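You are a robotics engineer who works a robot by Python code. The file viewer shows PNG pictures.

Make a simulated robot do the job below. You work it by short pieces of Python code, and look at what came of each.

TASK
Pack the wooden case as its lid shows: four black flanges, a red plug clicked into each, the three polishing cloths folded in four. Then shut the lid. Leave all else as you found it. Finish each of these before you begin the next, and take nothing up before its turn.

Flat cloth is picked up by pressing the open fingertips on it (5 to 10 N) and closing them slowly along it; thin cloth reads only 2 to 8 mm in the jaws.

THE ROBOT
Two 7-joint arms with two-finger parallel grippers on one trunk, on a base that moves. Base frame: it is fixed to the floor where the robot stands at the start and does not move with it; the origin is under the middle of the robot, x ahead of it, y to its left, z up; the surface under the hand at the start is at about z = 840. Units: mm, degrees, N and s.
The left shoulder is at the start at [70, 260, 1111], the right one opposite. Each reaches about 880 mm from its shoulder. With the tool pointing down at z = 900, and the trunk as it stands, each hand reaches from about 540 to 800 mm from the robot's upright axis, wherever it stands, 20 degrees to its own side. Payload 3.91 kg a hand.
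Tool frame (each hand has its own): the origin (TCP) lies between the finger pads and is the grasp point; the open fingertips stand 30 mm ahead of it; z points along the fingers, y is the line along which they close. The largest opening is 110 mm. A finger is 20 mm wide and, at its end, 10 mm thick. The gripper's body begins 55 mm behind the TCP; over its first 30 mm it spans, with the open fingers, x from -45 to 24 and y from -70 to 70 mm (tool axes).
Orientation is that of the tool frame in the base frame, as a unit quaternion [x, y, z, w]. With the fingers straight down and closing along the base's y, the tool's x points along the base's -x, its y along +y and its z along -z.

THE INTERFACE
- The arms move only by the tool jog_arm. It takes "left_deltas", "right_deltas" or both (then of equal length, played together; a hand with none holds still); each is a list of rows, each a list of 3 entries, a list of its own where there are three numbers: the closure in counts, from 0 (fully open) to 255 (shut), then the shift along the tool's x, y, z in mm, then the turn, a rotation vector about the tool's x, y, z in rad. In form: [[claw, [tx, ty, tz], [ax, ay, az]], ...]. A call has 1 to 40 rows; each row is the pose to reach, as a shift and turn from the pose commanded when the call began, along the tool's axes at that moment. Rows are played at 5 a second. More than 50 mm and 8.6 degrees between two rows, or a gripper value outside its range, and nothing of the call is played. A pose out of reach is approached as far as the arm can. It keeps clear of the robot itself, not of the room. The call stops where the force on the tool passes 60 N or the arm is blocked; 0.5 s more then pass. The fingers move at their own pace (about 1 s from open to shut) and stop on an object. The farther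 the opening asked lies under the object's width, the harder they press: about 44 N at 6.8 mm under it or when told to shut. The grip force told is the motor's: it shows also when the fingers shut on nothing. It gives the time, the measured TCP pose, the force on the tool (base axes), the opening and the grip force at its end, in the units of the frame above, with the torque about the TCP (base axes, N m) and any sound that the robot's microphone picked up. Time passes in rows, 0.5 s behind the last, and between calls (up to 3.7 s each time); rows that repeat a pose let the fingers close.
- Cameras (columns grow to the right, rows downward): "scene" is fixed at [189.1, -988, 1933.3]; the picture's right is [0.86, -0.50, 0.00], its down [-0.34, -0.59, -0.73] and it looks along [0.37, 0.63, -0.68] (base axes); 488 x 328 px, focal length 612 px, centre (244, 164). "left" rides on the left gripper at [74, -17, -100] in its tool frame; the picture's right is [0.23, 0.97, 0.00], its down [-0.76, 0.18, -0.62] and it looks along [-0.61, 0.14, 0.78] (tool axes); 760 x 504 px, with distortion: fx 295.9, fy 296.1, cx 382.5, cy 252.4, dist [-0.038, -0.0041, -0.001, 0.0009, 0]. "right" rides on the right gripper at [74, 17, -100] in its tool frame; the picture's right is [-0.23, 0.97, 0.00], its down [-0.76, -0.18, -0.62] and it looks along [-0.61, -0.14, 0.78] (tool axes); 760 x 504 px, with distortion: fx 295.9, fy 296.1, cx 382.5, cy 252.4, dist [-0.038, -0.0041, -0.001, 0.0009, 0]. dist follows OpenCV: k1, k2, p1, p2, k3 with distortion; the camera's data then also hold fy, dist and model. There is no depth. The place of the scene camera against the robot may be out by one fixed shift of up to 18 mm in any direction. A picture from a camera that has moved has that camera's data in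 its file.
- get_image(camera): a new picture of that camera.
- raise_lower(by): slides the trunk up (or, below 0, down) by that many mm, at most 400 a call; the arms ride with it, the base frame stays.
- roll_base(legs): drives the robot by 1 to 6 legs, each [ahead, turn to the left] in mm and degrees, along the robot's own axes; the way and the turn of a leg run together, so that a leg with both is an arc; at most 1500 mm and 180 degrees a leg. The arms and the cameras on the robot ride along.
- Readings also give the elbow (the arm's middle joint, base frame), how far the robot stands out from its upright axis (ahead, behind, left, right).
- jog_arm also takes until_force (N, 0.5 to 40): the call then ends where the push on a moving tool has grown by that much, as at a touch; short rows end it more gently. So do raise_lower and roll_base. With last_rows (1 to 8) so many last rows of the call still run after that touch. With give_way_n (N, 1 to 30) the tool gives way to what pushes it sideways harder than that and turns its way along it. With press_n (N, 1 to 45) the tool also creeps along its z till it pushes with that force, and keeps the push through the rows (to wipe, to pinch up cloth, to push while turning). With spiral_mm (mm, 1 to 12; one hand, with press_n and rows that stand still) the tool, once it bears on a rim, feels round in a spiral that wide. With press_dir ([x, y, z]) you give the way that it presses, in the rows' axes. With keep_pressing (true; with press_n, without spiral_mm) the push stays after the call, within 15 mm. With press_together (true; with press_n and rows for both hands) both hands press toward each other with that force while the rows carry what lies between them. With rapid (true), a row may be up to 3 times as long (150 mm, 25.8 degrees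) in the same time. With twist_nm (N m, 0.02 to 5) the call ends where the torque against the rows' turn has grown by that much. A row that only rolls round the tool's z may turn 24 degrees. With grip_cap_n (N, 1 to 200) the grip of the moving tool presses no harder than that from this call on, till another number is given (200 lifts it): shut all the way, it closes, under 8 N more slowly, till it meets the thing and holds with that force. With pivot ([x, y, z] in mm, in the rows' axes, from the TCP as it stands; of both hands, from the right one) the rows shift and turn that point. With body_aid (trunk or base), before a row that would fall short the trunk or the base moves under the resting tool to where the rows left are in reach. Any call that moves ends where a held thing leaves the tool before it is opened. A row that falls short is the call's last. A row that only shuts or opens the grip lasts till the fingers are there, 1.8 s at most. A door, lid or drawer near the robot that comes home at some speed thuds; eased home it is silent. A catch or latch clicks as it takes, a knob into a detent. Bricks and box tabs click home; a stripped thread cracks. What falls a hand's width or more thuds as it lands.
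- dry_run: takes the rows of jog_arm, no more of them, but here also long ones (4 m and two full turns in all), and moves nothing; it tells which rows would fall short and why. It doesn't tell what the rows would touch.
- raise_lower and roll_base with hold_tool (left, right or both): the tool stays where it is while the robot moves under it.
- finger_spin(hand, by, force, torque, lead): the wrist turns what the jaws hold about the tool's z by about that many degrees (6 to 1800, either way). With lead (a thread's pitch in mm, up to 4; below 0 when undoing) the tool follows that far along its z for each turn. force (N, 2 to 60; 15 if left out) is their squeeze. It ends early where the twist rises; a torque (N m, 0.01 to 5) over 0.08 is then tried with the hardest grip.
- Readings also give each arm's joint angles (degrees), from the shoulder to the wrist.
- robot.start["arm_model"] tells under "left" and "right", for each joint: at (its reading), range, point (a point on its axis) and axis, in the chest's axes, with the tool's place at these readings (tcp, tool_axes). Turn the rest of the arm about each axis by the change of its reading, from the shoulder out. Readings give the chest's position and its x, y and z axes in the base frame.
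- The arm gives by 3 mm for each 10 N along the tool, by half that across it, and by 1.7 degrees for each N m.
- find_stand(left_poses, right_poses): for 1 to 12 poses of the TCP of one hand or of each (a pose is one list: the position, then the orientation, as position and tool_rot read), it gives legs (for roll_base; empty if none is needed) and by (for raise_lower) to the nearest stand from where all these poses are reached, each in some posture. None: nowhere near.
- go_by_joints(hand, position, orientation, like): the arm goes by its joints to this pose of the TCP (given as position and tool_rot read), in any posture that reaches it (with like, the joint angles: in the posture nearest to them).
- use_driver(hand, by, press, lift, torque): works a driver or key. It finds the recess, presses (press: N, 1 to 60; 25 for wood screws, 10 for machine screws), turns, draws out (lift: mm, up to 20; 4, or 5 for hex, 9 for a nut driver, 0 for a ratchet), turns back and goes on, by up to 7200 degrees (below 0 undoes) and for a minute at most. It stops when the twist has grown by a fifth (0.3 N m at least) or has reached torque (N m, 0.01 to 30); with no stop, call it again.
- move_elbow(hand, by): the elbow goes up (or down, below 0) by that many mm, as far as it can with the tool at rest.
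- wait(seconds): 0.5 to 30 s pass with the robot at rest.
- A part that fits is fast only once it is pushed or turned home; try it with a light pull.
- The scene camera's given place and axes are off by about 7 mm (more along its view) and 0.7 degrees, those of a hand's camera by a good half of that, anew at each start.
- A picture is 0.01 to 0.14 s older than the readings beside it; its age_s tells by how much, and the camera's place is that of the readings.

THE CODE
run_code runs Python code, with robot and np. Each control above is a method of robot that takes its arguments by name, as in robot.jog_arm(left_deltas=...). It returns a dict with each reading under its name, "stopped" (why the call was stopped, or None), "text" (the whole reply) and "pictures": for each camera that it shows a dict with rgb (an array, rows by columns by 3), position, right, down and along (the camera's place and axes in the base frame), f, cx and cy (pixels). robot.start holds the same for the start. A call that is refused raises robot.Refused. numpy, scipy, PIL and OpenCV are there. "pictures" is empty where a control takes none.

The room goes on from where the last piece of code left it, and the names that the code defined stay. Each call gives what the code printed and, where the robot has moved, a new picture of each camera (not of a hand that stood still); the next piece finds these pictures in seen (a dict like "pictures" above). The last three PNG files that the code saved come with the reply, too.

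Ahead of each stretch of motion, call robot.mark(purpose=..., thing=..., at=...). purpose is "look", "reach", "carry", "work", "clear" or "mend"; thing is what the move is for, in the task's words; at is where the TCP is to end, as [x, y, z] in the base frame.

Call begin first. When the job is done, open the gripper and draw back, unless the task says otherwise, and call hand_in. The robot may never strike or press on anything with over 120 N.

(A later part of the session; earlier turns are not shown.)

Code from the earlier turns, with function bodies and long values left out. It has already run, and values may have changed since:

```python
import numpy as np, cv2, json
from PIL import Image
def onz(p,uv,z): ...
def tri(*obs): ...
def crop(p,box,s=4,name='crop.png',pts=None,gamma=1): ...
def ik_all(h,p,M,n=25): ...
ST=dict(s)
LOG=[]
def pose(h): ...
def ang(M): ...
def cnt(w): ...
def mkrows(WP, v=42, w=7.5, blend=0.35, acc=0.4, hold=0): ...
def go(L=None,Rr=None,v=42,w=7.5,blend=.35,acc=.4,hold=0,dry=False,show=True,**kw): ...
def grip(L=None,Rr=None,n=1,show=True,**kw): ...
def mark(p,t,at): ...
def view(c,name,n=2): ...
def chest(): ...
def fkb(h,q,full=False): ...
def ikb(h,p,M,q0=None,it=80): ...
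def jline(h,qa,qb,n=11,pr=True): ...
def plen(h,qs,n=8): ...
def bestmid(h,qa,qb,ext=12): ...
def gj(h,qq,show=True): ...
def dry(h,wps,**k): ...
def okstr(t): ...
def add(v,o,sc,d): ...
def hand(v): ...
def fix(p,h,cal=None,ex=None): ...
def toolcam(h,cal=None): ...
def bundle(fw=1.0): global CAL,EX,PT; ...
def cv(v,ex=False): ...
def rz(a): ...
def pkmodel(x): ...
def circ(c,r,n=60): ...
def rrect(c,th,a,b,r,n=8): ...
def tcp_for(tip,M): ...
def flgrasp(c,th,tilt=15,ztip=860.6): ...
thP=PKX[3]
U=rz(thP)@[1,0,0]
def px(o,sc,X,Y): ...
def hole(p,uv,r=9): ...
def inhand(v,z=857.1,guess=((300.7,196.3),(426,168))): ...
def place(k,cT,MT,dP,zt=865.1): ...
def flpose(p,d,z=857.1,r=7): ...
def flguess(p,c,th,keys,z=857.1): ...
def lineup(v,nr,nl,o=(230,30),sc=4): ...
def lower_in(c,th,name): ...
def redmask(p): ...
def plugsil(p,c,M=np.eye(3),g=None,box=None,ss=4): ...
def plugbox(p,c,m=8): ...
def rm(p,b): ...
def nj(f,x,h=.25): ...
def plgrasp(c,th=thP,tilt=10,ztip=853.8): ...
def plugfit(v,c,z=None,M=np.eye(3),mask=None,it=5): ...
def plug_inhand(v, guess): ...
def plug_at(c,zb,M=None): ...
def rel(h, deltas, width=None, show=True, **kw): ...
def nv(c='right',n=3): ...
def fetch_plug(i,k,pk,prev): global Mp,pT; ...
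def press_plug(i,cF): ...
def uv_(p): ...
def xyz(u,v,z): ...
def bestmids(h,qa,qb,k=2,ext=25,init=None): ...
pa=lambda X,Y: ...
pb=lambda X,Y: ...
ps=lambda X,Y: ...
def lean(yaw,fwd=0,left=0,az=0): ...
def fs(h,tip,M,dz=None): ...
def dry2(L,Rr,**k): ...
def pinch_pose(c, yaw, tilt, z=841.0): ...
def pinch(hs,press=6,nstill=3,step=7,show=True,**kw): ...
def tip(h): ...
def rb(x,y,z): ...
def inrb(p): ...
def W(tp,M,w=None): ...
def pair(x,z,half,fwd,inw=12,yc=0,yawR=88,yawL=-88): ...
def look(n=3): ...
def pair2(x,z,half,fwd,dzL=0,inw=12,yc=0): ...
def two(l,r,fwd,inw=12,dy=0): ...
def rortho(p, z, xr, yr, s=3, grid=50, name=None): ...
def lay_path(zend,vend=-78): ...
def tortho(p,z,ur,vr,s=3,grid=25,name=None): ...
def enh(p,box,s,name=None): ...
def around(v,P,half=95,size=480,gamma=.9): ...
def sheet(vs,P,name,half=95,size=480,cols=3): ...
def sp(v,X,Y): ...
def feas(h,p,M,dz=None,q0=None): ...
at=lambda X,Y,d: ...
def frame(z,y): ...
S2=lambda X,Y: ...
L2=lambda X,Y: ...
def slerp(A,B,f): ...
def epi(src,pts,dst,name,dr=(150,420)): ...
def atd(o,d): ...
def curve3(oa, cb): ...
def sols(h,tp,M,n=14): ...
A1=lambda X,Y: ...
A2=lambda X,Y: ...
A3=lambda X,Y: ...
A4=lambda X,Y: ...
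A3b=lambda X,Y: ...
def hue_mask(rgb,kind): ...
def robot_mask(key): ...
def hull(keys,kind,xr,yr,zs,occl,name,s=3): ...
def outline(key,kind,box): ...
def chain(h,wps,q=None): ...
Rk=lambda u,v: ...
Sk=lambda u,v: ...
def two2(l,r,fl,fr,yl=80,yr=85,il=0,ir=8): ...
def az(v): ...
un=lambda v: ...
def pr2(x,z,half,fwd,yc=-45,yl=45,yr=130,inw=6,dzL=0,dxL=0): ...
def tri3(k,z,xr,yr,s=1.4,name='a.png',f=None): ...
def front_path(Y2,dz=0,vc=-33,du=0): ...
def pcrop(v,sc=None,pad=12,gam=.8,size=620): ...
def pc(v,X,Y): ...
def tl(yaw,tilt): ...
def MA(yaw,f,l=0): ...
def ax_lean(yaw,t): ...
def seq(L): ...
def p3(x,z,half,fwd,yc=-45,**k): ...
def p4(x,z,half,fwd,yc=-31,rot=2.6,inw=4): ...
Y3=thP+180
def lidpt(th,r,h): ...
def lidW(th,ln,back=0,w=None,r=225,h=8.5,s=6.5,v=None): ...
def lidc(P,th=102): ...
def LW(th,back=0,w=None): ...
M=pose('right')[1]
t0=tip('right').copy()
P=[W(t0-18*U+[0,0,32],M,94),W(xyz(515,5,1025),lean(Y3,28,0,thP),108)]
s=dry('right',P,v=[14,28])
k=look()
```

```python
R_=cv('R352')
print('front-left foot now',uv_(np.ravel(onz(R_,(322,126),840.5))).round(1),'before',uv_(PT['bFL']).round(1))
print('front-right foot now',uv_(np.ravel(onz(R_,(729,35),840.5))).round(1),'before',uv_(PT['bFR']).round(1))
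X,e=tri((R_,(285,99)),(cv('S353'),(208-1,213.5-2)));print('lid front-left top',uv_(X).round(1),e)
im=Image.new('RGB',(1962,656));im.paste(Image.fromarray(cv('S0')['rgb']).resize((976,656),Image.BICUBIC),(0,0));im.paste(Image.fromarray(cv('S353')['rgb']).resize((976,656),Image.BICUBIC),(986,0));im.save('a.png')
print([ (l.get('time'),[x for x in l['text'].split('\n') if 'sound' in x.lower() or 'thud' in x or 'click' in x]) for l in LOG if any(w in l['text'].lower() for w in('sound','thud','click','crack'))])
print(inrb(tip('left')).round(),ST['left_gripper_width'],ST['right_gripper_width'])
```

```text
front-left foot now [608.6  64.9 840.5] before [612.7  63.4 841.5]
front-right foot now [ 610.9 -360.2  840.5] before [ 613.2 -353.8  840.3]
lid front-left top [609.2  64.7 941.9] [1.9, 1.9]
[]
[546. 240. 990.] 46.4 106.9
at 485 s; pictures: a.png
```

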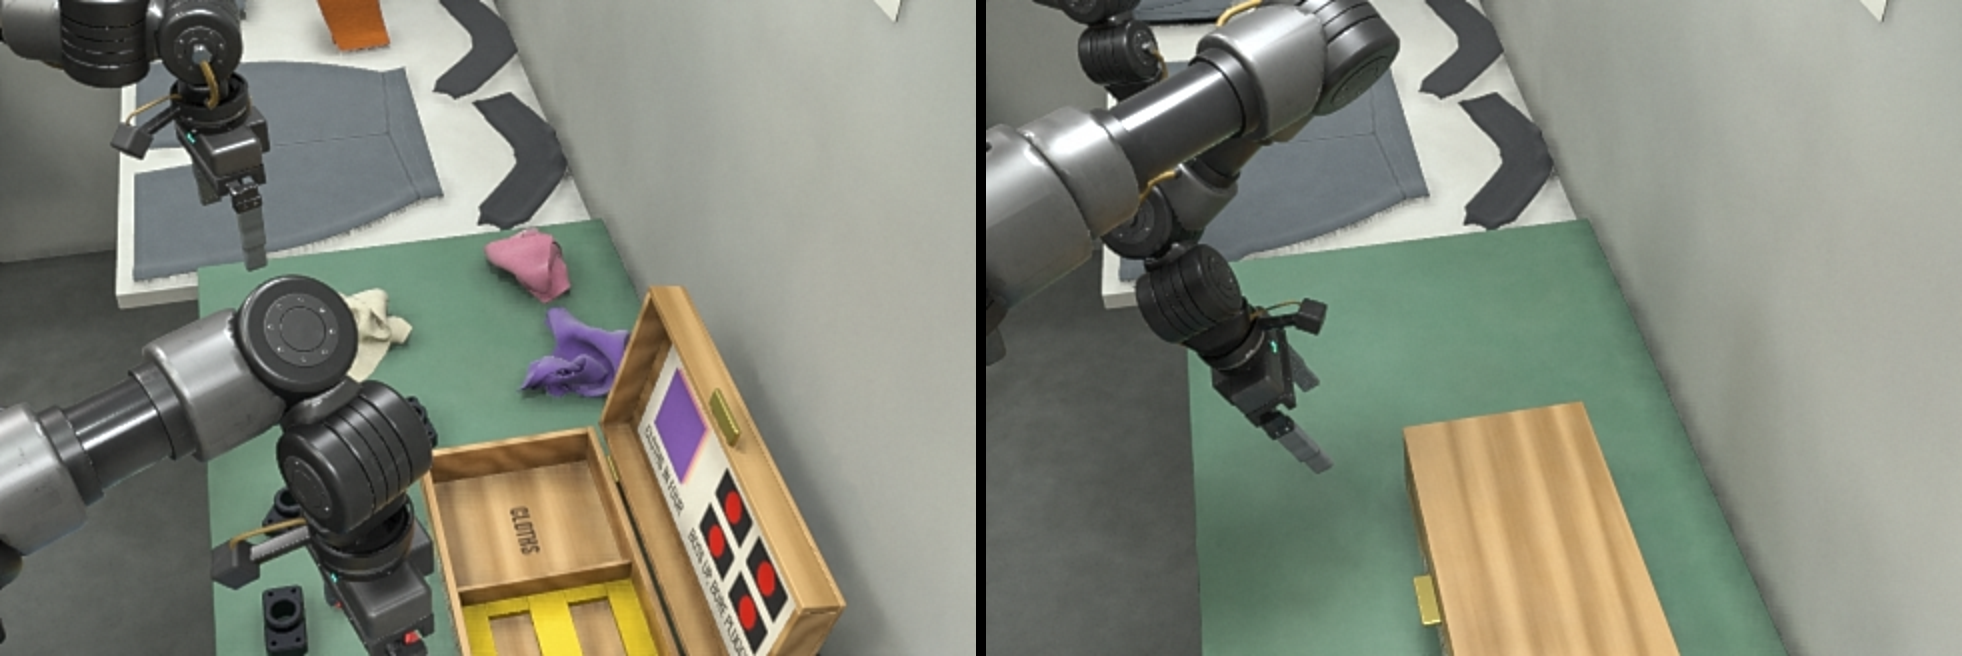

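```python
seen_l=set()
for l in LOG:
    for x in l['text'].split('\n'):
        if not any(x.startswith(k) for k in('time','left_','right_','trunk','robot x','stands','chest','left joints','right joints')) and x.strip():
            print(l.get('time'),x[:170])
```

```text
20.1 stopped in row 8 (right hand): the force on the tool changed by as much as was asked; the commanded pose now lies on the row's line, as far along as the tool got
42.6 stopped in row 7 (right hand): the force on the tool changed by as much as was asked; the commanded pose now lies on the row's line, as far along as the tool got
64.6 heard: snap
76.3 heard: snap
87.8 heard: snap
100.8 heard: snap
246.9 right hand out of reach, approached as far as the arm can: row 8 (row 8: the arm is stretched; short by 7.0 mm and 1.0 degrees)
318.6 left hand out of reach, approached as far as the arm can: row 26 (row 26: the arm would meet the robot's body; short by 1.0 mm and 7.0 degrees)
319.7 left hand out of reach, approached as far as the arm can: row 1
481.0 stopped in row 8 (right hand): the force on the tool changed by as much as was asked; the commanded pose now lies on the row's line, as far along as the tool got
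at 485 s; pictures: none, as the robot has not moved
```

Request:
hand_in()

```text
Handed in.
```

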